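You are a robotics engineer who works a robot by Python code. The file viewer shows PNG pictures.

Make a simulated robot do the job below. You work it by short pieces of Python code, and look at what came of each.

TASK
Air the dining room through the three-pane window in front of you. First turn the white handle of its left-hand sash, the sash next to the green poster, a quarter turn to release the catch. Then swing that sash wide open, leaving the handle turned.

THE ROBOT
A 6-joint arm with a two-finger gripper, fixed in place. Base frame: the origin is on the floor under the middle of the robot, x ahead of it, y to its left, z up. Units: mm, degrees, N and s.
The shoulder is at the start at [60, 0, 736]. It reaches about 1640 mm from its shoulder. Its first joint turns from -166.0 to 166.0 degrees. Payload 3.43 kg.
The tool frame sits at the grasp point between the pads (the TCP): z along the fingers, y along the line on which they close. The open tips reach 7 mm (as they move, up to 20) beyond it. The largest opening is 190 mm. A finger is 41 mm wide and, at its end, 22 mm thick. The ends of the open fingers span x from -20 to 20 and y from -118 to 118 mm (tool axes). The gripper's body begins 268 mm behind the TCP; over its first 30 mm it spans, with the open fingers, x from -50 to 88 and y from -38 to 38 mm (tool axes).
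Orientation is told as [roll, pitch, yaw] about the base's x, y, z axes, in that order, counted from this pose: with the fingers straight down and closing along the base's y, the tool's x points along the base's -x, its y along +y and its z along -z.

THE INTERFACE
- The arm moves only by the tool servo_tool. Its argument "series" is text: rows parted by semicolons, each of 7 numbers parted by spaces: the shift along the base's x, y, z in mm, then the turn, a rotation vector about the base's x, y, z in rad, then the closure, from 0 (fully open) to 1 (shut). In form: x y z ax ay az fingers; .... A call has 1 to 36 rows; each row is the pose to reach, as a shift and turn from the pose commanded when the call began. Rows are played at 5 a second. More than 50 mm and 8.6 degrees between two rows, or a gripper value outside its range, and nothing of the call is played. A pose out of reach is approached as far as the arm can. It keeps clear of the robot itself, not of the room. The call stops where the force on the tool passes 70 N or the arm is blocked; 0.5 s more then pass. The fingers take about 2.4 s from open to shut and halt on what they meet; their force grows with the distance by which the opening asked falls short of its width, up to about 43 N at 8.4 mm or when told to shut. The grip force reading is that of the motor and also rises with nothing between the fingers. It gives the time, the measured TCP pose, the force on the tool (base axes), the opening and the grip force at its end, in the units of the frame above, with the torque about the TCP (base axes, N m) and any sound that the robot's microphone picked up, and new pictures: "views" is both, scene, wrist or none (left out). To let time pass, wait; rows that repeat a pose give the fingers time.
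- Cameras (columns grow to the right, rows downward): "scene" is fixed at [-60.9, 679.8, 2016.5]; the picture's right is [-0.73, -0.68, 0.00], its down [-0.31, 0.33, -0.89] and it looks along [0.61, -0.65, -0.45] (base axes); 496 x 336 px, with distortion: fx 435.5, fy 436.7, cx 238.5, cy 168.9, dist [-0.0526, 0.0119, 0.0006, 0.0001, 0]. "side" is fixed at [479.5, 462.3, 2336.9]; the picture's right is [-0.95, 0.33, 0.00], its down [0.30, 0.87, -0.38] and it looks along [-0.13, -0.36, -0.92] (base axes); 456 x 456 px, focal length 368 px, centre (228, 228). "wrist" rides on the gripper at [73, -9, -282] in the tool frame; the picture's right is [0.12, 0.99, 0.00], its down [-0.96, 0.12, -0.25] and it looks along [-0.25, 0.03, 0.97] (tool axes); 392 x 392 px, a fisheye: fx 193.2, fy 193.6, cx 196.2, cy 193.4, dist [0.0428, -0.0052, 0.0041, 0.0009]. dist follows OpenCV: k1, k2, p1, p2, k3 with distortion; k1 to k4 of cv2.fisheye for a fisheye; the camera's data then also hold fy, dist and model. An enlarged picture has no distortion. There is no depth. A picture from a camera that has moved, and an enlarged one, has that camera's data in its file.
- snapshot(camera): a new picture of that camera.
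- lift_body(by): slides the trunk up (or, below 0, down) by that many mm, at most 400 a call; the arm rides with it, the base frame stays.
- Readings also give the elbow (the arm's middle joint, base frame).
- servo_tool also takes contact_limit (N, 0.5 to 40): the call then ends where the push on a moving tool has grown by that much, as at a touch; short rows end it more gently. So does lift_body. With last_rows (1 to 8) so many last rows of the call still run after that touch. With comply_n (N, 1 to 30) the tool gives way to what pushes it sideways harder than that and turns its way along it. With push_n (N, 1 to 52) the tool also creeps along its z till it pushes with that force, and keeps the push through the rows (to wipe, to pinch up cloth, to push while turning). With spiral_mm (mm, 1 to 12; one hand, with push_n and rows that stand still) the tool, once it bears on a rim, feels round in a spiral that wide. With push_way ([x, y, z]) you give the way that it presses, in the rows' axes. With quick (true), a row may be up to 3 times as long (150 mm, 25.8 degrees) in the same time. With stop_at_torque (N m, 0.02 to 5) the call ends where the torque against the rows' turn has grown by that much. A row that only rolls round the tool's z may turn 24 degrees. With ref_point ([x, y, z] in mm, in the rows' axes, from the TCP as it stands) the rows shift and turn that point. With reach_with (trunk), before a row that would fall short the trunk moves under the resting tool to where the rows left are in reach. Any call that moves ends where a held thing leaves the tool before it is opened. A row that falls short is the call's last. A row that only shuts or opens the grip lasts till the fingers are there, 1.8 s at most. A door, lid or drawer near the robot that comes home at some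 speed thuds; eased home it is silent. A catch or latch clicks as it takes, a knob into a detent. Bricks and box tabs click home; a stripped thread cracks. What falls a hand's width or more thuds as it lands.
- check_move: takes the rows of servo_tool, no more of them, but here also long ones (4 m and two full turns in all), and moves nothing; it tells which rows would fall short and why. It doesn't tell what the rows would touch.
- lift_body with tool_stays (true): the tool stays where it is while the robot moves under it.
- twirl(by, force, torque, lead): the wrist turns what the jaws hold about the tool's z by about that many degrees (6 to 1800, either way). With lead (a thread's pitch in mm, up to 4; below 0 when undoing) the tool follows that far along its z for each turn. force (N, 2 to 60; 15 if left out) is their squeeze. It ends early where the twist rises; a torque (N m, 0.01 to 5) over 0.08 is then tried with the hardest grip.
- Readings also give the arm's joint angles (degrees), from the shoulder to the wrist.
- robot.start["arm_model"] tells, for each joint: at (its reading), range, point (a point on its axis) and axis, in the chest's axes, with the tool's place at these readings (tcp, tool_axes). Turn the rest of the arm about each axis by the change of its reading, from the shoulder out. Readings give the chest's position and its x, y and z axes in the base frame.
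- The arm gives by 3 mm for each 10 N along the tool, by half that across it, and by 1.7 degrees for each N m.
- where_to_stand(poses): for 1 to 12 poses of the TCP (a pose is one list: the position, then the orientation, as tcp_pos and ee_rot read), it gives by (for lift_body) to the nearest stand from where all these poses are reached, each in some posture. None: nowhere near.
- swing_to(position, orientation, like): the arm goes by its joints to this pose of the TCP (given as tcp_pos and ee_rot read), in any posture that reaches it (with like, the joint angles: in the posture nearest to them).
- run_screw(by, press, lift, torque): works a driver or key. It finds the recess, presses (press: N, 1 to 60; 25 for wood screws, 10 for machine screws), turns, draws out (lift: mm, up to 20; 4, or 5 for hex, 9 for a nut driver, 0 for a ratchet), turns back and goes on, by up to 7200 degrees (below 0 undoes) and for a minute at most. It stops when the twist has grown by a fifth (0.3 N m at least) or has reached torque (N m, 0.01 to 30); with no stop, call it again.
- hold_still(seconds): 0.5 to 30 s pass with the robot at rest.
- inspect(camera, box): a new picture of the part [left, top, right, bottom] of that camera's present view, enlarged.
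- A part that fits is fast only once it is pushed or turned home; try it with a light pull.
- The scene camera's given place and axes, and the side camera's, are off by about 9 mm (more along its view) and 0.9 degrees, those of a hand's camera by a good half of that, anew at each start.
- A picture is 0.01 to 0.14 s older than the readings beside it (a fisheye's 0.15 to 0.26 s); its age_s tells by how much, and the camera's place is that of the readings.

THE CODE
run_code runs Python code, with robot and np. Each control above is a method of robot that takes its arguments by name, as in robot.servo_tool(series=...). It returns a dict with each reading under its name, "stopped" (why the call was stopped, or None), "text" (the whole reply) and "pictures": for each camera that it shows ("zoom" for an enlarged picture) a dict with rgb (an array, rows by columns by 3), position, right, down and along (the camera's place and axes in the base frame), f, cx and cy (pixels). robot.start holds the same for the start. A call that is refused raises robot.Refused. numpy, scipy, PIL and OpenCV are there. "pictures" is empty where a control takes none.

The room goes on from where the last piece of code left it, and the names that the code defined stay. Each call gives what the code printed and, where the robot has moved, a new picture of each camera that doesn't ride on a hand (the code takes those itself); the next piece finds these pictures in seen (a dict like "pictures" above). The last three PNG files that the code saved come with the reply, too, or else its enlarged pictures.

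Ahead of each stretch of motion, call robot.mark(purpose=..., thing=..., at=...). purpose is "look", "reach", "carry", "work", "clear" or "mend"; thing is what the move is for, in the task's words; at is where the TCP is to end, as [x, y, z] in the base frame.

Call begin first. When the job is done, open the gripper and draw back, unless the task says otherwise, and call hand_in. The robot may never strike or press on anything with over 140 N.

Request:
begin()

```text
The code runs in /workdir/runs/start0.
time: 0.0
tcp_pos: [537.4, -112.7, 1224.6]
ee_rot: [0.0, 0.0, 0.0]
wrist_force: [0.5, -0.8, -0.4]
wrist_torque: [-0.04, -0.02, 0.0]
gripper_width: 189.9
grasp_force: 0.0
joint angles: [13.3, -2.7, 0.0, 75.8, 0.0, 106.9, -13.3]
elbow: [73.5, -2.7, 1445.5]
trunk travel left (down, up): [-111.0, 129.0]
chest position: [0.6, 0.5, 736.0]
chest axes: [[1.0, 0.0, 0.0], [0.0, 1.0, 0.0], [0.0, 0.0, 1.0]]
at 0 s; pictures: scene, side
```

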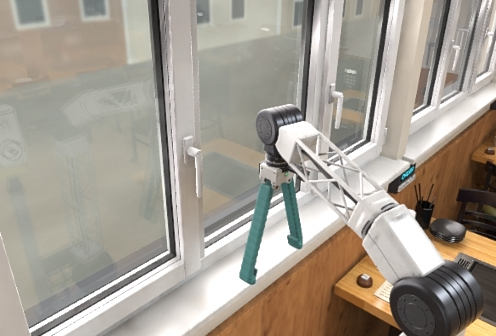

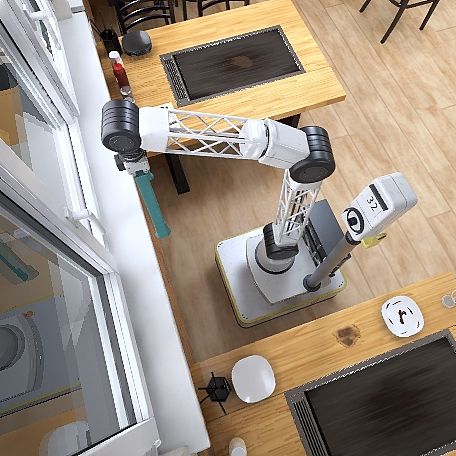

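```python
import json
print({k:(v if k!='pictures' else list(v.keys())) for k,v in robot.start.items()})
from PIL import Image
def save(p,name,s=1):
    im=Image.fromarray(np.asarray(p['rgb']).astype('uint8'))
    if s!=1: im=im.resize((int(im.width*s),int(im.height*s)),Image.LANCZOS)
    im.save(name)
S={}
for c in ['scene','side','wrist']:
    r=robot.snapshot(camera=c)
    S[c]=r['pictures'][c]
    print(c,{k:v for k,v in S[c].items() if k!='rgb'})
    save(S[c],c+'.png',2.2)
```

```text
{'stopped': None, 'text': 'time: 0.0\ntcp_pos: [537.4, -112.7, 1224.6]\nee_rot: [0.0, 0.0, 0.0]\nwrist_force: [0.5, -0.8, -0.4]\nwrist_torque: [-0.04, -0.02, 0.0]\ngripper_width: 189.9\ngrasp_force: 0.0\njoint angles: [13.3, -2.7, 0.0, 75.8, 0.0, 106.9, -13.3]\nelbow: [73.5, -2.7, 1445.5]\ntrunk travel left (down, up): [-111.0, 129.0]\nchest position: [0.6, 0.5, 736.0]\nchest axes: [[1.0, 0.0, 0.0], [0.0, 1.0, 0.0], [0.0, 0.0, 1.0]]', 'time': 0.0, 'tcp_pos': [537.4, -112.7, 1224.6], 'ee_rot': [0.0, 0.0, 0.0], 'wrist_force': [0.5, -0.8, -0.4], 'wrist_torque': [-0.04, -0.02, 0.0], 'gripper_width': 189.9, 'grasp_force': 0.0, 'joint angles': [13.3, -2.7, 0.0, 75.8, 0.0, 106.9, -13.3], 'elbow': [73.5, -2.7, 1445.5], 'trunk travel left (down, up)': [-111.0, 129.0], 'chest position': [0.6, 0.5, 736.0], 'chest axes': [[1.0, 0.0, 0.0], [0.0, 1.0, 0.0], [0.0, 0.0, 1.0]], 'pictures': ['scene', 'wrist', 'side'], 'arm_model': {'at': [13.29, -2.7, 0.0, 75.84, 0.0, 106.85, -13.29], 'range': [[-164.0, 164.0], [-84.0, 118.0], [0.0, 0.0], [2.0, 147.0], [-164.0, 164.0], [-115.0, 115.0], [-172.0, 172.0]], 'point': [[60.0, 0.0, -214.3], [60.0, 0.0, 0.1], [50.3, 2.3, 212.1], [73.8, -3.3, 709.2], [213.1, -36.2, 802.2], [537.7, -112.9, 903.2], [537.7, -112.9, 833.2]], 'axis': [[0.0, 0.0, -1.0], [0.2299, 0.9732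, 0.0], [0.0, 0.0, 0.0], [0.2299, 0.9732, 0.0], [0.9314, -0.2201, 0.2899], [0.2299, 0.9732, 0.0], [0.0, 0.0, -1.0]], 'slides': [False, False, False, False, False, False, False], 'tcp': [537.7, -112.9, 488.2], 'tool_axes': [[-1.0, 0.0, 0.0], [0.0, 1.0, 0.0], [0.0, 0.0, -1.0]]}}
scene {'position': array([ -60.9,  679.8, 2016.5]), 'right': array([-0.7324, -0.6809,  0.    ]), 'down': array([-0.3056,  0.3287, -0.8936]), 'along': array([ 0.6085, -0.6545, -0.4488]), 'f': 435.5, 'cx': 238.5, 'cy': 168.9, 'fy': 436.7, 'dist': array([-0.0526,  0.0119,  0.0006,  0.0001,  0.    ]), 'model': 'radial', 'age_s': 0.035}
side {'position': array([ 479.5,  462.3, 2336.9]), 'right': array([-0.9452,  0.3264,  0.    ]), 'down': array([ 0.3013,  0.8726, -0.3844]), 'along': array([-0.1255, -0.3633, -0.9232]), 'f': 368.2, 'cx': 228.0, 'cy': 228.0, 'age_s': 0.055}
wrist {'position': array([ 466. , -123.1, 1506.5]), 'right': array([-1.182e-01,  9.930e-01, -3.000e-04]), 'down': array([0.9617, 0.1145, 0.2489]), 'along': array([ 0.2473,  0.0291, -0.9685]), 'f': 193.2, 'cx': 196.2, 'cy': 193.4, 'fy': 193.6, 'dist': array([ 0.0428, -0.0052,  0.0041,  0.0009]), 'model': 'fisheye', 'age_s': 0.207}
at 0 s; pictures: scene.png, side.png, wrist.png
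```

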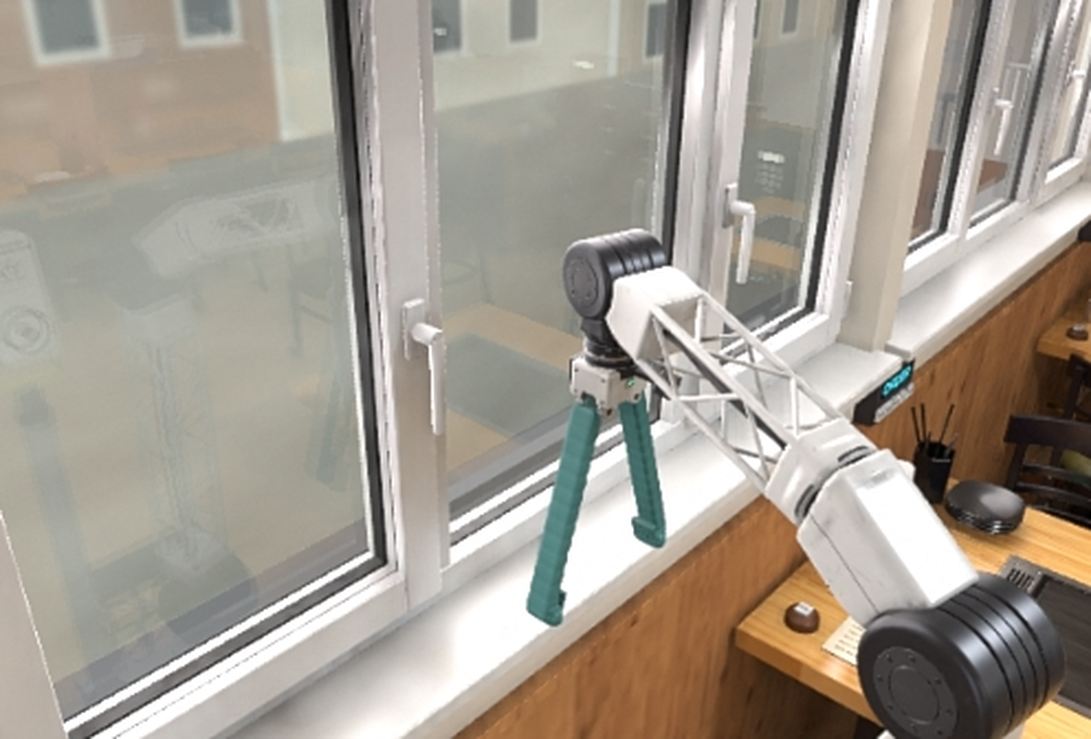

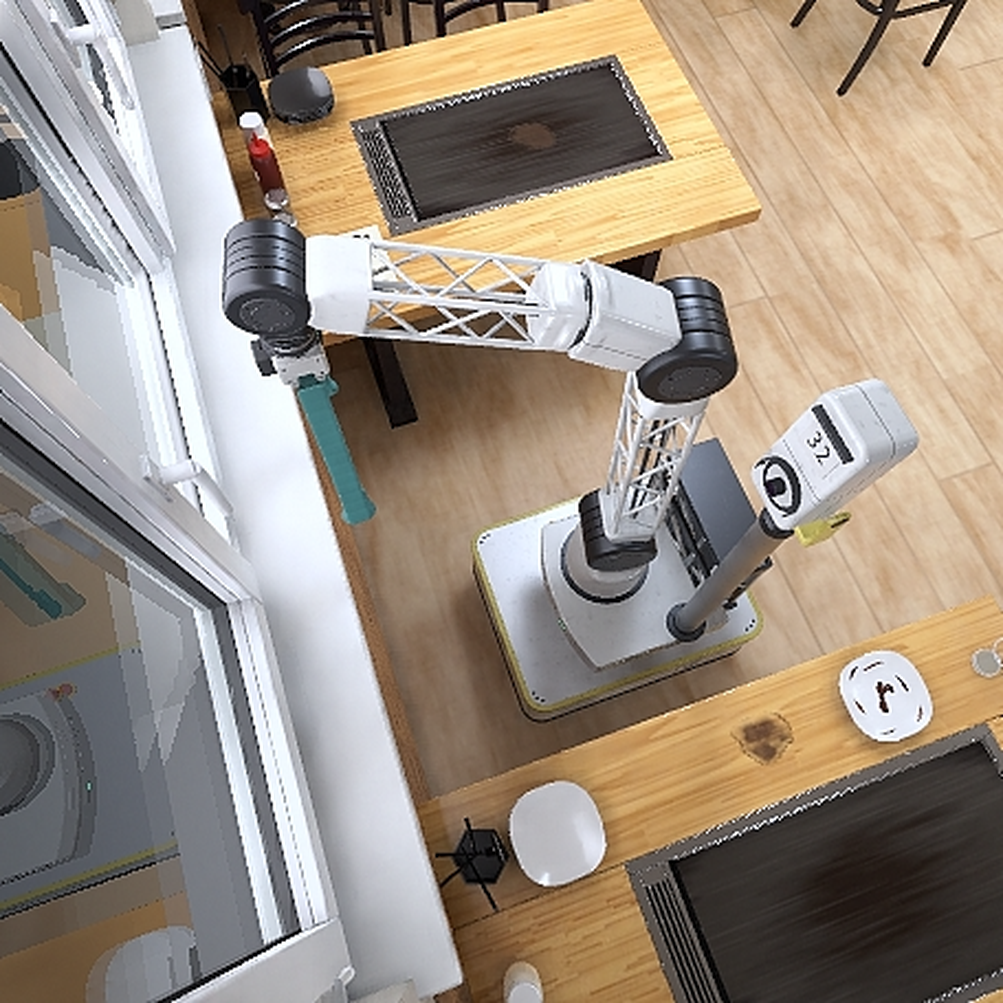

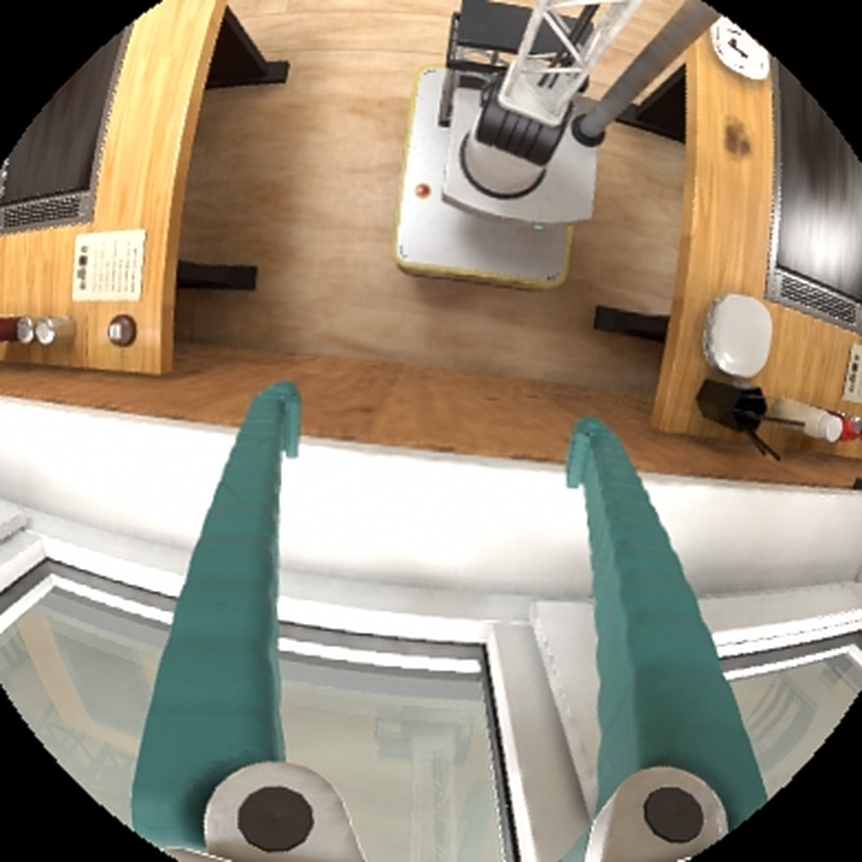

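```python
Z={}
def zoom(cam,box,name):
    r=robot.inspect(camera=cam,box=box)
    p=r['pictures']['zoom']; Z[name]=p
    print(name,p['rgb'].shape,{k:v for k,v in p.items() if k!='rgb'})
    save(p,name+'.png')
    return p
zoom('scene',[160,125,235,205],'sc_h')
zoom('side',[50,190,125,265],'si_h')
zoom('side',[100,370,220,456],'si_hinge')
```

```text
sc_h (331, 496, 3) {'position': array([ -60.9,  679.8, 2016.5]), 'right': array([-0.7324, -0.6809,  0.    ]), 'down': array([-0.3056,  0.3287, -0.8936]), 'along': array([ 0.6085, -0.6545, -0.4488]), 'f': 1802.6, 'cx': 418.0, 'cy': 181.4, 'age_s': 0.035}
si_h (456, 456, 3) {'position': array([ 479.5,  462.3, 2336.9]), 'right': array([-0.9452,  0.3264,  0.    ]), 'down': array([ 0.3013,  0.8726, -0.3844]), 'along': array([-0.1255, -0.3633, -0.9232]), 'f': 2238.4, 'cx': 1082.2, 'cy': 231.0, 'age_s': 0.055}
si_hinge (456, 456, 3) {'position': array([ 479.5,  462.3, 2336.9]), 'right': array([-0.9452,  0.3264,  0.    ]), 'down': array([ 0.3013,  0.8726, -0.3844]), 'along': array([-0.1255, -0.3633, -0.9232]), 'f': 1399.0, 'cx': 486.4, 'cy': -410.4, 'age_s': 0.055}
at 0 s; pictures: sc_h.png, si_h.png, si_hinge.png
```

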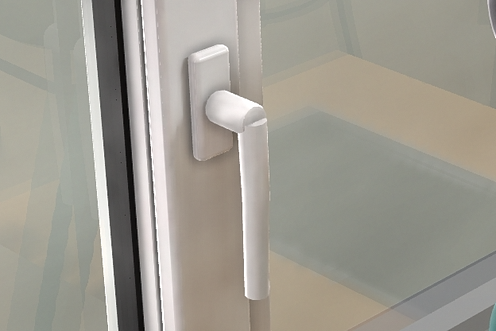

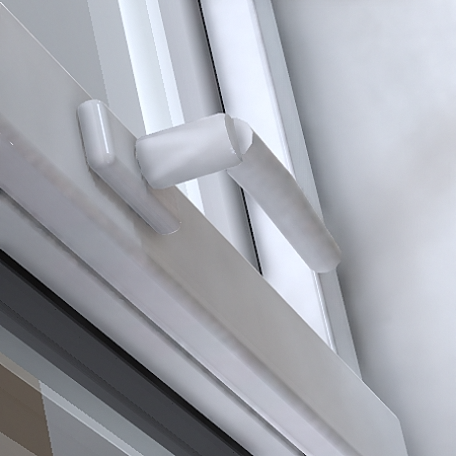

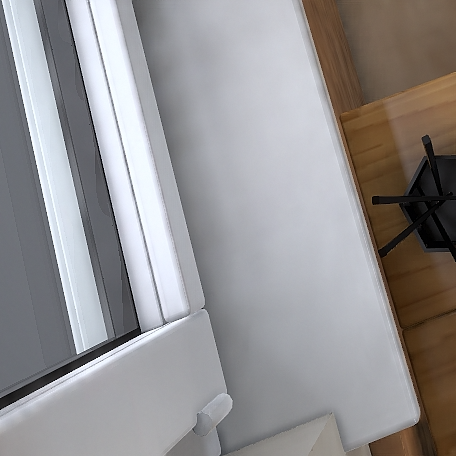

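```python
import cv2
def ray(p,u,v):
    f=p['f']; fy=p.get('fy',f)
    K=np.array([[f,0,p['cx']],[0,fy,p['cy']],[0,0,1.]])
    pt=np.array([[[u,v]]],float)
    if p.get('model')=='fisheye':
        x,y=cv2.fisheye.undistortPoints(pt,K,np.array(p['dist'],float))[0,0]
    elif 'dist' in p:
        x,y=cv2.undistortPoints(pt,K,np.array(p['dist'],float))[0,0]
    else: x,y=(u-p['cx'])/f,(v-p['cy'])/fy
    d=x*np.array(p['right'])+y*np.array(p['down'])+np.array(p['along'])
    return np.array(p['position'],float),d/np.linalg.norm(d)
def tri(*rs):
    A=np.zeros((3,3));b=np.zeros(3)
    for o,d in rs:
        M=np.eye(3)-np.outer(d,d);A+=M;b+=M@o
    X=np.linalg.solve(A,b)
    return X.round(1),[round(float(np.linalg.norm(np.cross(X-o,d))),1) for o,d in rs]
def onplane(r,ax,val):
    o,d=r; return (o+d*(val-o[ax])/d[ax]).round(1)
def proj(p,X):
    X=np.atleast_2d(np.array(X,float))-p['position']
    C=np.stack([X@p['right'],X@p['down'],X@p['along']],1)
    f=p['f']; fy=p.get('fy',f)
    K=np.array([[f,0,p['cx']],[0,fy,p['cy']],[0,0,1.]])
    if p.get('model')=='fisheye':
        return cv2.fisheye.projectPoints(C[None],np.zeros(3),np.zeros(3),K,np.array(p['dist'],float))[0][0]
    return cv2.projectPoints(C,np.zeros(3),np.zeros(3),K,np.array(p.get('dist',np.zeros(5)),float))[0][:,0]
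a,b=Z['sc_h'],Z['si_h']
for n,pa,pb in [('neck end',(255,119),(236,139)),('lever tip',(257,294),(326,258)),('neck root',(217,107),(146,162)),('plate top',(210,53),(104,131)),('plate bottom left',(198,160),(175,232))]:
    print(n,tri(ray(a,*pa),ray(b,*pb)))
zoom('scene',[140,230,250,310],'sc_corner')
zoom('side',[80,230,160,310],'si_corner')
zoom('scene',[0,200,140,336],'sc_left')
```

```text
neck end (array([ 667.2,   29.2, 1572.8]), [7.0, 7.0])
lever tip (array([ 671.3,   28.6, 1451.7]), [8.3, 8.3])
neck root (array([ 702.1,   27. , 1569.6]), [8.2, 8.2])
plate top (array([ 703.9,   29.5, 1604.9]), [7.4, 7.4])
plate bottom left (array([ 705.7,   41.5, 1537.7]), [7.9, 7.9])
sc_corner (331, 496, 3) {'position': array([ -60.9,  679.8, 2016.5]), 'right': array([-0.7324, -0.6809,  0.    ]), 'down': array([-0.3056,  0.3287, -0.8936]), 'along': array([ 0.6085, -0.6545, -0.4488]), 'f': 1781.6, 'cx': 427.4, 'cy': -249.4, 'age_s': 0.035}
si_corner (456, 456, 3) {'position': array([ 479.5,  462.3, 2336.9]), 'right': array([-0.9452,  0.3264,  0.    ]), 'down': array([ 0.3013,  0.8726, -0.3844]), 'along': array([-0.1255, -0.3633, -0.9232]), 'f': 2098.5, 'cx': 843.6, 'cy': -11.4, 'age_s': 0.055}
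sc_left (331, 496, 3) {'position': array([ -60.9,  679.8, 2016.5]), 'right': array([-0.7324, -0.6809,  0.    ]), 'down': array([-0.3056,  0.3287, -0.8936]), 'along': array([ 0.6085, -0.6545, -0.4488]), 'f': 1035.1, 'cx': 632.9, 'cy': -73.9, 'age_s': 0.035}
at 0 s; pictures: sc_corner.png, si_corner.png, sc_left.png
```

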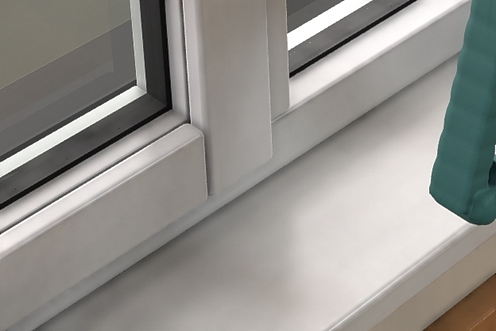

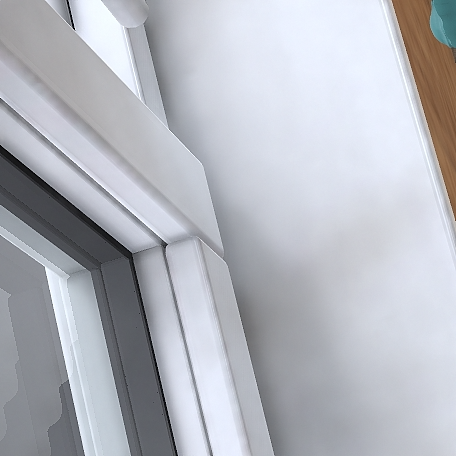

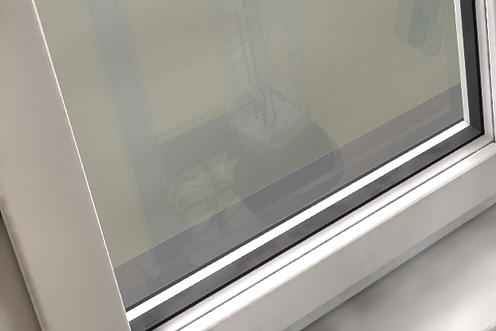

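```python
print('sash corner',tri(ray(Z['sc_corner'],272,157),ray(Z['si_corner'],203,165)))
print('joint bottom',tri(ray(Z['sc_corner'],209,196),ray(Z['si_corner'],225,258)))
print('joint top',tri(ray(Z['sc_corner'],203,133),ray(Z['si_corner'],199,238)))
for X in [700,712,724]:
  print(X)
  for n,p,uv in [('joint bottom R','si_corner',(225,258)),('joint top R','si_corner',(199,238)),('corner R','si_corner',(203,165)),('joint bottom L','si_hinge',(205,309)),('joint top L','si_hinge',(187,314)),('hinge top','si_hinge',(203,424)),('hinge bot','si_hinge',(226,402))]:
    print('  ',n,onplane(ray(Z[p],*uv),0,X))
  print('  scene joint top R',onplane(ray(Z['sc_corner'],203,133),0,X))
  print('  scene left stile inner',onplane(ray(Z['sc_left'],128,325),0,X),onplane(ray(Z['sc_left'],35,5),0,X))
  print('  scene left stile outer',onplane(ray(Z['sc_left'],42,328),0,X),onplane(ray(Z['sc_left'],2,215),0,X))
for z in [1130,1150,1170]:
  print(z,[ (n,onplane(ray(Z[p],*uv),2,z)) for n,p,uv in [('joint bottom R','si_corner',(225,258)),('corner R','si_corner',(203,165)),('joint bottom L','si_hinge',(205,309))]])
print(proj(S['scene'],[[537.4,-112.7+106,1218],[537.4,-112.7-106,1218],[537.7,-112.9,1639],[73.5,-2.7,1445.5]])*2.2)
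print(proj(S['side'],[[537.4,-112.7+106,1218],[537.4,-112.7-106,1218],[537.7,-112.9,1639],[73.5,-2.7,1445.5],[60,0,736]])*2.2)
zoom('scene',[215,190,335,295],'sc_fing')
zoom('side',[90,90,200,250],'si_fing')
zoom('side',[270,150,430,310],'si_mast')
```

```text
sash corner (array([ 7.1250e+02, -8.0000e-01,  1.1765e+03]), [10.5, 10.5])
joint bottom (array([ 712.5,   58.5, 1177.8]), [11.0, 11.0])
joint top (array([ 711.5,   62.3, 1235.4]), [9.6, 9.6])
700
   joint bottom R [ 700.    62.8 1218.9]
   joint top R [ 700.    66.8 1272.2]
   corner R [ 700.     6.2 1218.4]
   joint bottom L [ 700.   482.1 1211.2]
   joint top L [ 700.   480.  1273.9]
   hinge top [ 700.   544.  1302.5]
   hinge bot [ 700.   543.2 1215.4]
  scene joint top R [ 700.    83.  1249.1]
  scene left stile inner [ 700.   504.2 1304.8] [ 700.   501.6 1626.4]
  scene left stile outer [ 700.   564.  1349.6] [ 700.   563.9 1468.6]
712
   joint bottom R [ 712.    41.1 1158. ]
   joint top R [ 712.    45.3 1214.2]
   corner R [ 712.   -18.6 1157.5]
   joint bottom L [ 712.   483.2 1150. ]
   joint top L [ 712.   481.  1216.1]
   hinge top [ 712.   548.4 1246.2]
   hinge bot [ 712.   547.6 1154.4]
  scene joint top R [ 712.    73.6 1237. ]
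  scene left stile inner [ 712.   501.4 1293.6] [ 712.   498.8 1620.2]
  scene left stile outer [ 712.   562.2 1339.1] [ 712.   562.  1459.9]
724
   joint bottom R [ 724.    19.3 1097.2]
   joint top R [ 724.    23.8 1156.3]
   corner R [ 724.   -43.4 1096.6]
   joint bottom L [ 724.   484.3 1088.7]
   joint top L [ 724.   481.9 1158.2]
   hinge top [ 724.   552.9 1189.9]
   hinge bot [ 724.   552.  1093.3]
  scene joint top R [ 724.    64.2 1224.9]
  scene left stile inner [ 724.   498.7 1282.3] [ 724.   496.  1614.1]
  scene left stile outer [ 724.   560.4 1328.6] [ 724.   560.2 1451.3]
1130 [('joint bottom R', array([ 717.5,   31.1, 1130. ])), ('corner R', array([ 717.4,  -29.8, 1130. ])), ('joint bottom L', array([ 715.9,  483.6, 1130. ]))]
1150 [('joint bottom R', array([ 713.6,   38.2, 1150. ])), ('corner R', array([ 713.5,  -21.6, 1150. ])), ('joint bottom L', array([ 712. ,  483.2, 1150. ]))]
1170 [('joint bottom R', array([ 709.6,   45.4, 1170. ])), ('corner R', array([ 709.5,  -13.5, 1170. ])), ('joint bottom L', array([ 708.1,  482.9, 1170. ]))]
[[548.54046468 620.92708413]
 [651.32022279 543.74972493]
 [616.84517467 274.79559719]
 [965.24789561 667.0317643 ]]
[[360.86361633 527.53899568]
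 [325.35000031 408.26559226]
 [269.15366769 294.66691031]
 [681.79193444 357.56104191]
 [618.73469371 542.41677525]]
sc_fing (331, 496, 3) {'position': array([ -60.9,  679.8, 2016.5]), 'right': array([-0.7324, -0.6809,  0.    ]), 'down': array([-0.3056,  0.3287, -0.8936]), 'along': array([ 0.6085, -0.6545, -0.4488]), 'f': 1366.1, 'cx': 132.6, 'cy': -66.2, 'age_s': 0.035}
si_fing (456, 456, 3) {'position': array([ 479.5,  462.3, 2336.9]), 'right': array([-0.9452,  0.3264,  0.    ]), 'down': array([ 0.3013,  0.8726, -0.3844]), 'along': array([-0.1255, -0.3633, -0.9232]), 'f': 1049.2, 'cx': 464.6, 'cy': 393.3, 'age_s': 0.055}
si_mast (456, 456, 3) {'position': array([ 479.5,  462.3, 2336.9]), 'right': array([-0.9452,  0.3264,  0.    ]), 'down': array([ 0.3013,  0.8726, -0.3844]), 'along': array([-0.1255, -0.3633, -0.9232]), 'f': 1049.2, 'cx': -119.7, 'cy': 222.3, 'age_s': 0.055}
at 0 s; pictures: sc_fing.png, si_fing.png, si_mast.png
```

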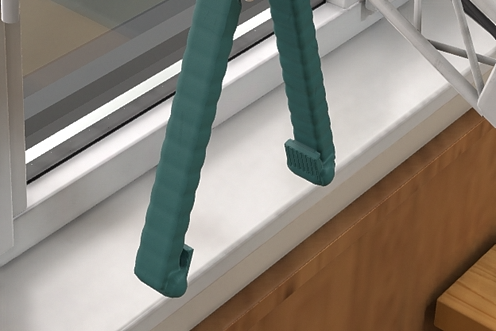

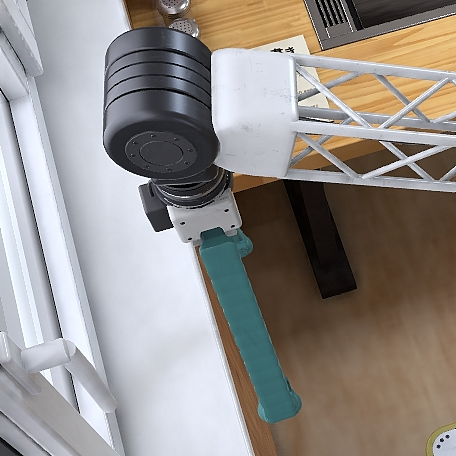

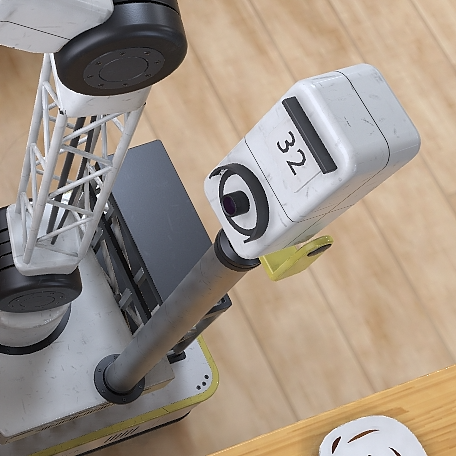

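```python
from scipy.spatial.transform import Rotation as Rot
from scipy.optimize import least_squares
np.set_printoptions(suppress=True,precision=2,linewidth=160)
AM=robot.start['arm_model']
def fk(q,chest=np.array([0,0,736.])):
    R=np.eye(3);t=np.zeros(3);pts=[];axs=[]
    for i in range(7):
        p=np.array(AM['point'][i]);ax=np.array(AM['axis'][i])
        pts.append(R@p+t+chest);axs.append(R@ax)
        if np.linalg.norm(ax)==0: continue
        Ri=Rot.from_rotvec(ax/np.linalg.norm(ax)*np.radians(q[i]-AM['at'][i])).as_matrix()
        t=R@(p-Ri@p)+t;R=R@Ri
    return R@np.array(AM['tcp'])+t+chest,R@np.array(AM['tool_axes']).T,np.array(pts),np.array(axs)
def ik(P,Rt,q0,chest=np.array([0,0,736.])):
    idx=[0,1,3,4,5,6]
    def f(x):
        q=np.zeros(7);q[idx]=x
        p,R,_,_=fk(q,chest)
        return np.r_[p-P,300*Rot.from_matrix(R@Rt.T).as_rotvec()]
    s=least_squares(f,np.array(q0)[idx]);q=np.zeros(7);q[idx]=s.x
    return q,np.linalg.norm(s.fun)
q0=np.array(AM['at'])
mb=tri(ray(S['side'],687/2.2+1,622/2.2+5),ray(S['wrist'],590/2.2,128/2.2));print('mast base',mb)
for n,uv in [('mast top',(237,250)),('head top c',(375,115)),('head top fl',(350,172)),('head top fr',(305,82)),('head top bl',(418,150))]:
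    o,d=ray(Z['si_mast'],uv[0]+3,uv[1]+14)
    print(n,tri((o,d),(mb[0],np.array([0,0,1.]))),[onplane((o,d),2,z) for z in (1300,1400,1500)])
zoom('scene',[240,90,330,200],'sc_wr')
zoom('scene',[370,240,496,336],'sc_el')
zoom('side',[250,110,350,210],'si_el')
```

```text
mast base (array([-60.4, 195.3, 529. ]), [2.4, 2.4])
mast top (array([ -60.3,  195.1, 1179.3]), [0.2, 0.2]) [array([  -4. ,  222.9, 1300. ]), array([  42.7,  245.9, 1400. ]), array([  89.3,  269. , 1500. ])]
head top c (array([ -62.3,  199.3, 1532.1]), [4.5, 4.5]) [array([-221.1,  128.7, 1300. ]), array([-153.5,  160.8, 1400. ]), array([ -85.9,  193. , 1500. ])]
head top fl (array([ -65.9,  207.9, 1444.5]), [13.8, 13.8]) [array([-160.7,  181.5, 1300. ]), array([ -98.9,  208.6, 1400. ]), array([ -37.2,  235.6, 1500. ])]
head top fr (array([ -46.2,  172.1, 1517.1]), [27.2, 27.2]) [array([-167.4,   65.8, 1300. ]), array([-105. ,  104.1, 1400. ]), array([ -42.6,  142.3, 1500. ])]
head top bl (array([ -70.2,  220.5, 1535.2]), [27.1, 27.1]) [array([-244.1,  182.2, 1300. ]), array([-174.3,  209.3, 1400. ]), array([-104.5,  236.3, 1500. ])]
sc_wr (331, 496, 3) {'position': array([ -60.9,  679.8, 2016.5]), 'right': array([-0.73, -0.68,  0.  ]), 'down': array([-0.31,  0.33, -0.89]), 'along': array([ 0.61, -0.65, -0.45]), 'f': 1307.9, 'cx': 107.7, 'cy': 237.2, 'age_s': 0.035}
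sc_el (331, 496, 3) {'position': array([ -60.9,  679.8, 2016.5]), 'right': array([-0.73, -0.68,  0.  ]), 'down': array([-0.31,  0.33, -0.89]), 'along': array([ 0.61, -0.65, -0.45]), 'f': 1450.7, 'cx': -391.2, 'cy': -237.5, 'age_s': 0.035}
si_el (456, 456, 3) {'position': array([ 479.5,  462.3, 2336.9]), 'right': array([-0.95,  0.33,  0.  ]), 'down': array([ 0.3 ,  0.87, -0.38]), 'along': array([-0.13, -0.36, -0.92]), 'f': 1678.8, 'cx': -100.3, 'cy': 538.1, 'age_s': 0.055}
at 0 s; pictures: sc_wr.png, sc_el.png, si_el.png
```

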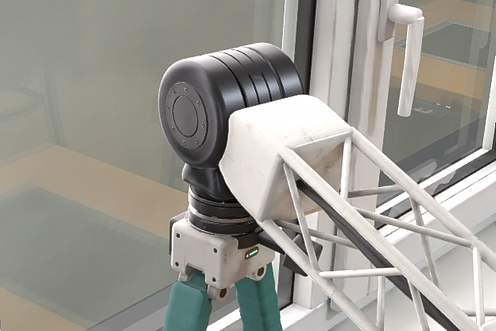

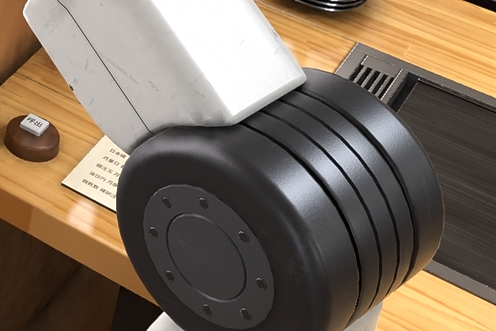

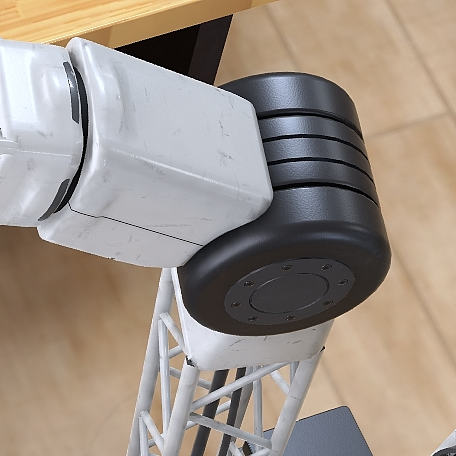

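```python
def adj(p,c):
    R=Rot.from_rotvec(c[3:6]).as_matrix(); q=dict(p)
    q['position']=np.array(p['position'])+c[:3]
    for k in('right','down','along'): q[k]=R@np.array(p[k])
    return q
axj=np.array([0.2299,0.9732,0])
pairs=[('sc_h',(255,119),'si_h',(236,139)),('sc_h',(257,294),'si_h',(326,258)),('sc_h',(217,107),'si_h',(146,162)),('sc_h',(210,53),'si_h',(104,131)),('sc_h',(198,160),'si_h',(175,232)),
('sc_corner',(272,157),'si_corner',(203,165)),('sc_corner',(209,196),'si_corner',(225,258)),('sc_corner',(203,133),'si_corner',(199,238))]
X0=np.array([tri(ray(Z[a],*u),ray(Z[b],*v))[0] for a,u,b,v in pairs])
def rr(p,uv,X):
    o,d=ray(p,*uv); return np.cross(X-o,d)
def res(x):
    c1,c2,w=x[:6],x[6:12],x[12:14];X=x[14:].reshape(-1,3)
    r=[c1[:3]/6,c1[3:]/np.radians(.6),c2[:3]/6,c2[3:]/np.radians(.6),(w-62)/10]
    A=lambda n:adj(Z[n],c1 if n.startswith('sc') else c2)
    W=np.array([537.6,-112.8,1639.4])+w[0]*axj;E=np.array([73.6,-3,1445.4])+w[1]*axj
    r+=[rr(A('sc_wr'),(184,115),W)/1.2,rr(A('si_fing'),(159,155),W)/1.2,rr(A('sc_el'),(191,246),E)/1.2,rr(A('si_el'),(290,292),E)/1.2]
    T=np.array([537.4,-6,1220.])
    r+=[rr(A('sc_fing'),(160,286),T)/4,rr(A('si_fing'),(280,412),T)/4]
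    for (a,u,b,v),P in zip(pairs,X): r+=[rr(A(a),u,P)/1.5,rr(A(b),v,P)/1.5]
    r.append([(X[0,2]-X[2,2])/2,(X[5,2]-X[6,2])/2,((X[5,1]+X[6,1])/2-X[2,1])/3])
    return np.concatenate(r)
s=least_squares(res,np.r_[np.zeros(12),62,62,X0.ravel()],x_scale=np.r_[[1,1,1,.001,.001,.001]*2,np.ones(2+X0.size)])
C1,C2=s.x[:6],s.x[6:12]
print(C1[:3],np.degrees(C1[3:]),C2[:3],np.degrees(C2[3:]),s.x[12:14],s.cost)
XW=s.x[14:].reshape(-1,3);print(XW)
A=lambda n:adj(Z[n],C1 if n.startswith('sc') else C2)
zb=XW[6,2]
print('joint bottom L',onplane(ray(A('si_hinge'),205,309),2,zb),'top L',onplane(ray(A('si_hinge'),187,314),2,XW[7,2]))
for z in (zb,zb+20,zb+40): print('hinge bot',onplane(ray(A('si_hinge'),224,403),2,z))
zoom('side',[135,425,181,456],'si_hinge2')
```

```text
[-11.11   9.08   2.7 ] [-0.22  0.11 -0.16] [-0.96  2.33 -0.73] [ 0.7  -0.49 -0.39] [42.91 60.31] 10.463796745595506
[[ 667.27   31.32 1567.12]
 [ 671.98   31.03 1444.74]
 [ 701.21   30.44 1566.25]
 [ 703.32   32.37 1601.07]
 [ 706.05   44.03 1532.48]
 [ 715.61    0.72 1163.69]
 [ 716.62   60.03 1163.74]
 [ 715.02   64.06 1223.09]]
joint bottom L [ 718.8  498.1 1163.7] top L [ 719.5  495.2 1223.1]
hinge bot [ 721.8  562.2 1163.7]
hinge bot [ 717.7  560.6 1183.7]
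hinge bot [ 713.5  558.9 1203.7]
si_hinge2 (456, 456, 3) {'position': array([ 479.5,  462.3, 2336.9]), 'right': array([-0.95,  0.33,  0.  ]), 'down': array([ 0.3 ,  0.87, -0.38]), 'along': array([-0.13, -0.36, -0.92]), 'f': 3649.6, 'cx': 921.9, 'cy': -1804.2, 'age_s': 0.055}
at 0 s; pictures: si_hinge2.png
```

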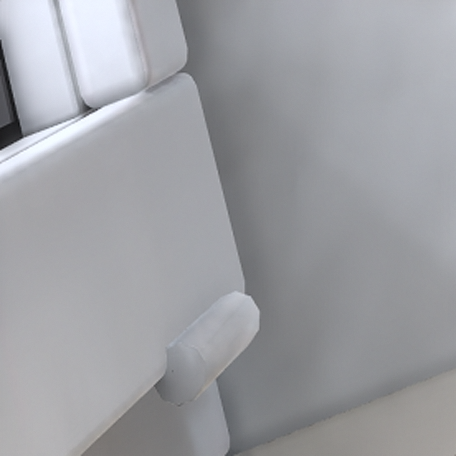

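```python
R0=np.array([[-1,0,0],[0,1,0],[0,0,-1.]])
def Rx(a):return Rot.from_euler('x',a,degrees=True).as_matrix()
def Ry(a):return Rot.from_euler('y',a,degrees=True).as_matrix()
def Rz(a):return Rot.from_euler('z',a,degrees=True).as_matrix()
def Rof(r): return Rot.from_euler('xyz',r['ee_rot'],degrees=True).as_matrix()@R0
cmd=[np.array(robot.start['tcp_pos']),R0.copy()]
def rows(poses,base=None):
    P0,Rb=base or cmd
    return '; '.join(' '.join(['%.2f'%v for v in P-P0]+['%.5f'%v for v in Rot.from_matrix(R@Rb.T).as_rotvec()]+['%.4f'%g]) for P,R,g in poses)
HX=np.array([669,31,1566.5]);HG=np.array([714,560,0.])
def plan(a=45,th1=21,L=75):
    Rg=Ry(-(90-a))@R0; G=HX+[0,0,-L]
    out=[]
    for t in (.33,.66,1): out.append((cmd[0]+(G-[69,0,6]-cmd[0])*t,Ry(-(90-a)*t)@R0,0))
    out.append((G,Rg,0))
    for ph in range(15,91,15): out.append((HX+Rx(ph)@(G-HX),Rx(ph)@Rg,0))
    P1,R1,_=out[-1]
    for th in np.linspace(0,th1,6)[1:]: out.append((HG+Rz(-th)@(P1-HG),Rz(-th)@R1,0))
    def door(th,n,l,z): return HG+Rz(-th)@np.array([n,-l,z])
    def Ryaw(y): return Rz(y-a)@R1
    out.append((door(th1,-80,560,1566),Ryaw(42),0))
    out.append((door(th1,-20,620,1566),Ryaw(58),0))
    out.append((door(th1,80,620,1566),Ryaw(72),0))
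    out.append((door(th1,110,550,1566),Ryaw(80),0))
    for th in np.linspace(th1,88,8): out.append((door(th,90,535,1566),Ryaw(82+(th-th1)/(88-th1)*18),0))
    return out
for a in (40,45):
    q=q0;print('a',a)
    pl=plan(a)
    for P,R,g in pl:
        q,e=ik(P,R,q);_,_,pts,_=fk(q)
        print(P.round(),R[:,2].round(2),q.round(),round(e,1),'wrist',pts[5].round(),'elbow',pts[3].round())
    print(robot.check_move(series=rows(pl))['text'])
```

```text
a 40
[ 558.  -65. 1311.] [ 0.28  0.   -0.96] [10. -8.  0. 73.  3. 99. -9.] 0.0 wrist [ 440.  -65. 1709.] elbow [   6.    9. 1443.]
[ 579.  -18. 1397.] [ 0.54  0.   -0.84] [  3. -13.   0.  72.   2.  89.  -3.] 0.0 wrist [ 353.  -18. 1745.] elbow [ -58.    7. 1435.]
[ 600.   31. 1486.] [ 0.77  0.   -0.64] [ -8. -18.   0.  74.  -6.  75.   7.] 0.0 wrist [ 282.   31. 1752.] elbow [-111.  -24. 1424.]
[ 669.   31. 1492.] [ 0.77  0.   -0.64] [ -6. -13.   0.  69.  -5.  74.   5.] 0.0 wrist [ 351.   31. 1758.] elbow [ -49.  -12. 1437.]
[ 669.   50. 1494.] [ 0.77  0.17 -0.62] [  4. -13.   0.  71.  13.  72.   5.] 0.0 wrist [ 351.  -19. 1752.] elbow [ -54.    7. 1436.]
[ 669.   68. 1502.] [ 0.77  0.32 -0.56] [ 13. -14.   0.  74.  30.  72.   5.] 0.0 wrist [ 351.  -65. 1733.] elbow [ -59.   26. 1435.]
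[ 669.   84. 1513.] [ 0.77  0.45 -0.45] [ 20. -14.   0.  78.  46.  72.   6.] 0.0 wrist [ 351. -105. 1702.] elbow [ -62.   44. 1433.]
[ 669.   96. 1529.] [ 0.77  0.56 -0.32] [ 25. -15.   0.  84.  61.  72.   7.] 0.0 wrist [ 351. -135. 1662.] elbow [ -66.   58. 1432.]
[ 669.  103. 1547.] [ 0.77  0.62 -0.17] [ 28. -16.   0.  90.  74.  71.   9.] 0.0 wrist [ 351. -154. 1616.] elbow [ -73.   70. 1429.]
[ 669.  106. 1566.] [ 0.77  0.64 -0.  ] [ 29. -17.   0.  97.  86.  69.  11.] 0.0 wrist [ 351. -161. 1566.] elbow [ -82.   79. 1426.]
[ 636.  111. 1566.] [ 0.81  0.58 -0.  ] [ 29. -22.   0.  99.  84.  65.  14.] 0.0 wrist [ 299. -132. 1566.] elbow [-130.  105. 1411.]
[ 603.  117. 1566.] [ 0.85  0.52 -0.  ] [ 28. -26.   0. 102.  82.  60.  17.] 0.0 wrist [ 250. -100. 1567.] elbow [-179.  126. 1392.]
[ 571.  127. 1566.] [ 0.89  0.46 -0.  ] [ 24. -31.   0. 103.  77.  54.  22.] 0.0 wrist [ 203.  -64. 1566.] elbow [-231.  131. 1370.]
[ 540.  138. 1566.] [ 0.92  0.39 -0.  ] [ 14. -35.   0. 104.  66.  42.  31.] 0.0 wrist [ 158.  -25. 1566.] elbow [-292.   90. 1345.]
[ 509.  152. 1566.] [ 0.95  0.33 -0.  ] [-17. -38.   0. 105.   6.  23.  85.] 0.0 wrist [ 117.   17. 1566.] elbow [-318. -114. 1325.]
[ 439.   66. 1566.] [ 0.74  0.67 -0.  ] [-108.  -56.    0.  101.  -73.   73.  133.] 0.0 wrist [ 130. -212. 1566.] elbow [ 235. -529. 1175.]
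[ 473.  -12. 1566.] [ 0.53  0.85 -0.  ] [-118.  -64.    0.   92.  -63.   76.  115.] 0.0 wrist [ 253. -364. 1566.] elbow [ 348. -542. 1092.]
[ 566.  -47. 1566.] [ 0.31  0.95 -0.  ] [-131.  -67.    0.   78.  -59.   84.  100.] 0.0 wrist [ 438. -442. 1566.] elbow [ 472. -482. 1054.]
[ 620.    7. 1566.] [ 0.17  0.98 -0.  ] [-141.  -67.    0.   73.  -61.   87.   95.] 0.0 wrist [ 548. -402. 1566.] elbow [ 550. -404. 1051.]
[ 606.   28. 1566.] [ 0.14  0.99 -0.  ] [-142.  -67.    0.   74.  -60.   87.   96.] 0.0 wrist [ 549. -383. 1566.] elbow [ 560. -392. 1052.]
[ 519.   54. 1566.] [ 0.09  1.   -0.  ] [-139.  -67.    0.   81.  -56.   82.  102.] 0.0 wrist [ 480. -360. 1566.] elbow [ 540. -411. 1058.]
[ 438.   93. 1566.] [ 0.05  1.   -0.  ] [-138.  -66.    0.   87.  -53.   77.  107.] 0.0 wrist [ 417. -321. 1566.] elbow [ 524. -418. 1072.]
[ 364.  145. 1566.] [ 0.  1. -0.] [-138.  -63.    0.   92.  -52.   71.  113.] 0.0 wrist [ 362. -270. 1566.] elbow [ 516. -407. 1095.]
[ 300.  209. 1566.] [-0.04  1.   -0.  ] [-141.  -61.    0.   97.  -55.   67.  119.] 0.0 wrist [ 317. -205. 1566.] elbow [ 523. -371. 1125.]
[ 247.  283. 1566.] [-0.08  1.   -0.  ] [-150.  -57.    0.  100.  -63.   67.  127.] 0.0 wrist [ 283. -130. 1566.] elbow [ 552. -289. 1157.]
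[ 208.  365. 1566.] [-0.13  0.99 -0.  ] [-167.  -55.    0.  102.  -76.   75.  135.] 0.0 wrist [ 262.  -47. 1566.] elbow [ 596. -125. 1183.]
[ 182.  451. 1566.] [-0.17  0.98 -0.  ] [-192.  -54.    0.  102.  -92.   92.  138.] 0.0 wrist [ 255.   43. 1566.] elbow [ 595.  117. 1187.]
would fall short: row 10, 11, 12, 13, 14, 15, 16, 17, 18, 19, 20, 21, 22, 23, 24, 25, 26, 27 (row 10: the arm would meet the robot's body; short by 20.0 mm and 16.0 degrees; another posture of the arm reaches the last pose; with reach_with the robot looks for a place from which the rows are in reach)
a 45
[ 558.  -65. 1311.] [ 0.26  0.   -0.97] [  9.  -7.   0.  71.   2. 101.  -9.] 0.0 wrist [ 452.  -65. 1712.] elbow [  18.    7. 1444.]
[ 579.  -18. 1397.] [ 0.5   0.   -0.87] [  3. -11.   0.  68.   2.  93.  -3.] 0.0 wrist [ 373.  -18. 1757.] elbow [ -31.    5. 1439.]
[ 600.   31. 1486.] [ 0.71  0.   -0.71] [ -7. -15.   0.  68.  -5.  82.   6.] 0.0 wrist [ 307.   31. 1779.] elbow [ -71.  -17. 1433.]
[ 669.   31. 1492.] [ 0.71  0.   -0.71] [-6. -9.  0. 63. -4. 82.  5.] 0.0 wrist [ 376.   31. 1785.] elbow [  -6.   -7. 1442.]
[ 669.   50. 1494.] [ 0.71  0.18 -0.68] [  5. -10.   0.  64.  14.  80.   5.] 0.0 wrist [ 376.  -26. 1778.] elbow [ -13.    6. 1442.]
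[ 669.   68. 1502.] [ 0.71  0.35 -0.61] [ 14. -10.   0.  68.  31.  80.   5.] 0.0 wrist [ 376.  -78. 1756.] elbow [ -19.   20. 1441.]
[ 669.   84. 1513.] [ 0.71  0.5  -0.5 ] [ 21. -11.   0.  73.  47.  79.   6.] 0.0 wrist [ 376. -123. 1721.] elbow [ -26.   33. 1439.]
[ 669.   96. 1529.] [ 0.71  0.61 -0.35] [ 27. -12.   0.  80.  62.  79.   7.] 0.0 wrist [ 376. -158. 1676.] elbow [ -32.   46. 1438.]
[ 669.  103. 1547.] [ 0.71  0.68 -0.18] [ 30. -13.   0.  87.  75.  78.   8.] 0.0 wrist [ 376. -180. 1623.] elbow [ -41.   57. 1436.]
[ 669.  106. 1566.] [ 0.71  0.71 -0.  ] [ 31. -14.   0.  95.  88.  76.  10.] 0.0 wrist [ 376. -187. 1567.] elbow [ -52.   66. 1433.]
[ 636.  111. 1566.] [ 0.76  0.65 -0.  ] [ 32. -19.   0.  98.  86.  73.  12.] 0.0 wrist [ 322. -161. 1566.] elbow [ -99.   97. 1420.]
[ 603.  117. 1566.] [ 0.8  0.6 -0. ] [ 32. -24.   0. 100.  85.  69.  14.] 0.0 wrist [ 270. -130. 1566.] elbow [-145.  127. 1403.]
[ 571.  127. 1566.] [ 0.84  0.54 -0.  ] [ 31. -28.   0. 103.  82.  64.  18.] 0.0 wrist [ 221.  -96. 1567.] elbow [-192.  150. 1382.]
[ 540.  138. 1566.] [ 0.88  0.47 -0.  ] [ 27. -33.   0. 104.  77.  57.  22.] 0.0 wrist [ 174.  -58. 1567.] elbow [-246.  155. 1357.]
[ 509.  152. 1566.] [ 0.91  0.41 -0.  ] [ 13. -37.   0. 105.  64.  42.  34.] 0.0 wrist [ 130.  -17. 1566.] elbow [-315.   88. 1331.]
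[ 439.   66. 1566.] [ 0.74  0.67 -0.  ] [ 72. -26.   0. 101.  96. 113.  15.] 0.0 wrist [ 130. -212. 1566.] elbow [ -23.  249. 1395.]
[ 473.  -12. 1566.] [ 0.53  0.85 -0.  ] [ 62. -11.   0.  92.  95. 120.  10.] 0.0 wrist [ 253. -364. 1566.] elbow [  19.   77. 1440.]
[ 566.  -47. 1566.] [ 0.31  0.95 -0.  ] [ 49.   3.   0.  78.  95. 121.  10.] 0.0 wrist [ 438. -442. 1566.] elbow [ 114.  -63. 1440.]
[ 620.    7. 1566.] [ 0.17  0.98 -0.  ] [ 39.   7.   0.  73.  95. 119.  11.] 0.0 wrist [ 548. -402. 1566.] elbow [ 164.  -86. 1432.]
[ 606.   28. 1566.] [ 0.14  0.99 -0.  ] [ 38.   6.   0.  74.  95. 120.  11.] 0.0 wrist [ 549. -383. 1566.] elbow [ 157.  -76. 1435.]
[ 519.   54. 1566.] [ 0.09  1.   -0.  ] [ 41.   0.   0.  81.  96. 125.  10.] 0.0 wrist [ 480. -360. 1566.] elbow [ 100.  -35. 1443.]
[ 438.   93. 1566.] [ 0.05  1.   -0.  ] [ 42.  -5.   0.  87.  97. 129.  11.] 0.0 wrist [ 417. -321. 1566.] elbow [  45.   13. 1445.]
[ 364.  145. 1566.] [ 0.  1. -0.] [ 42. -11.   0.  92.  98. 131.  12.] 0.0 wrist [ 362. -270. 1566.] elbow [ -10.   63. 1439.]
[ 300.  209. 1566.] [-0.04  1.   -0.  ] [ 39. -17.   0.  97.  99. 130.  14.] 0.0 wrist [ 317. -205. 1566.] elbow [ -70.  104. 1426.]
[ 247.  283. 1566.] [-0.08  1.   -0.  ] [ 30. -23.   0. 100.  99. 124.  15.] 0.0 wrist [ 283. -130. 1566.] elbow [-140.  117. 1407.]
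[ 208.  365. 1566.] [-0.13  0.99 -0.  ] [ 13. -27.   0. 102.  95. 110.  16.] 0.0 wrist [ 262.  -47. 1566.] elbow [-209.   63. 1389.]
[ 182.  451. 1566.] [-0.17  0.98 -0.  ] [-12. -27.   0. 102.  89.  88.  15.] 0.0 wrist [ 255.   43. 1566.] elbow [-217.  -61. 1386.]
would fall short: row 10, 11, 12, 13, 14, 15, 16, 17, 18, 19, 20, 21, 22, 23, 24, 25, 26, 27 (row 10: the arm would meet the robot's body; short by 10.0 mm and 7.0 degrees; another posture of the arm reaches the last pose; with reach_with the robot looks for a place from which the rows are in reach)
at 0 s; pictures: scene, side
```

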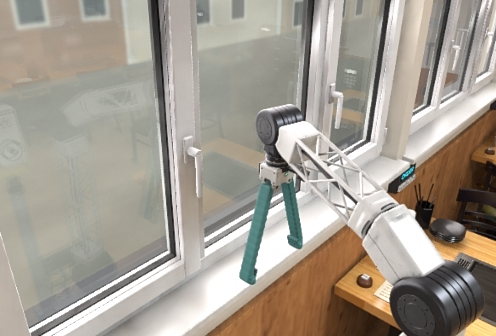

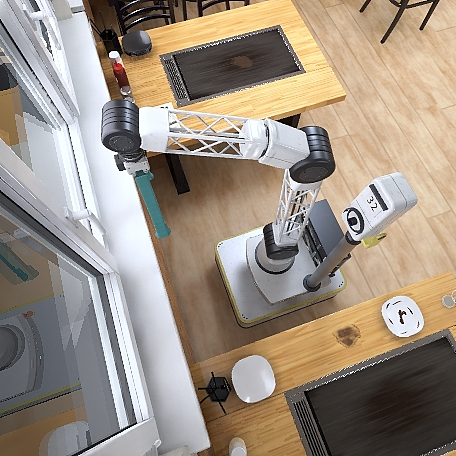

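```python
import re,time
def okq(q):
    ps=[]
    qm=np.array(q,float);qm[0]=0
    for t in (.5,1):
        p,R,_,_=fk(q0+(qm-q0)*t);ps.append((p,R,0))
    js=np.arange(2,61,2)
    for j in js:
        qq=qm.copy();qq[0]=j;p,R,_,_=fk(qq);ps.append((p,R,0))
    t=robot.check_move(series=rows(ps))['text']
    m=re.search(r'row (\d+)',t)
    return (js[int(m.group(1))-3] if m and 'short' in t else None), t[-200:-110]
t0=time.time()
for j2 in (-5,-10,-15,-20,-27,-35):
    print(j2,okq([0,j2,0,85,0,70,0]),round(time.time()-t0,1))
```

```text
-5 (None, '') 0.3
-10 (None, '') 0.5
-15 (np.int64(30), "ould meet the robot's body; short by 18.0 mm and 2.0 degrees; the last pose is in reach wi") 1.4
-20 (np.int64(28), 'ear posture reaches the last pose from here; it does with the tool turned by [13.0, 8.0, 0') 2.2
-27 (np.int64(28), 'r posture reaches the last pose from here; it does with the tool turned by [-5.0, 8.0, -12') 3.1
-35 (np.int64(50), 'r posture reaches the last pose from here; it does with the tool turned by [-4.0, 6.0, -13') 3.7
at 0 s; pictures: scene, side
```

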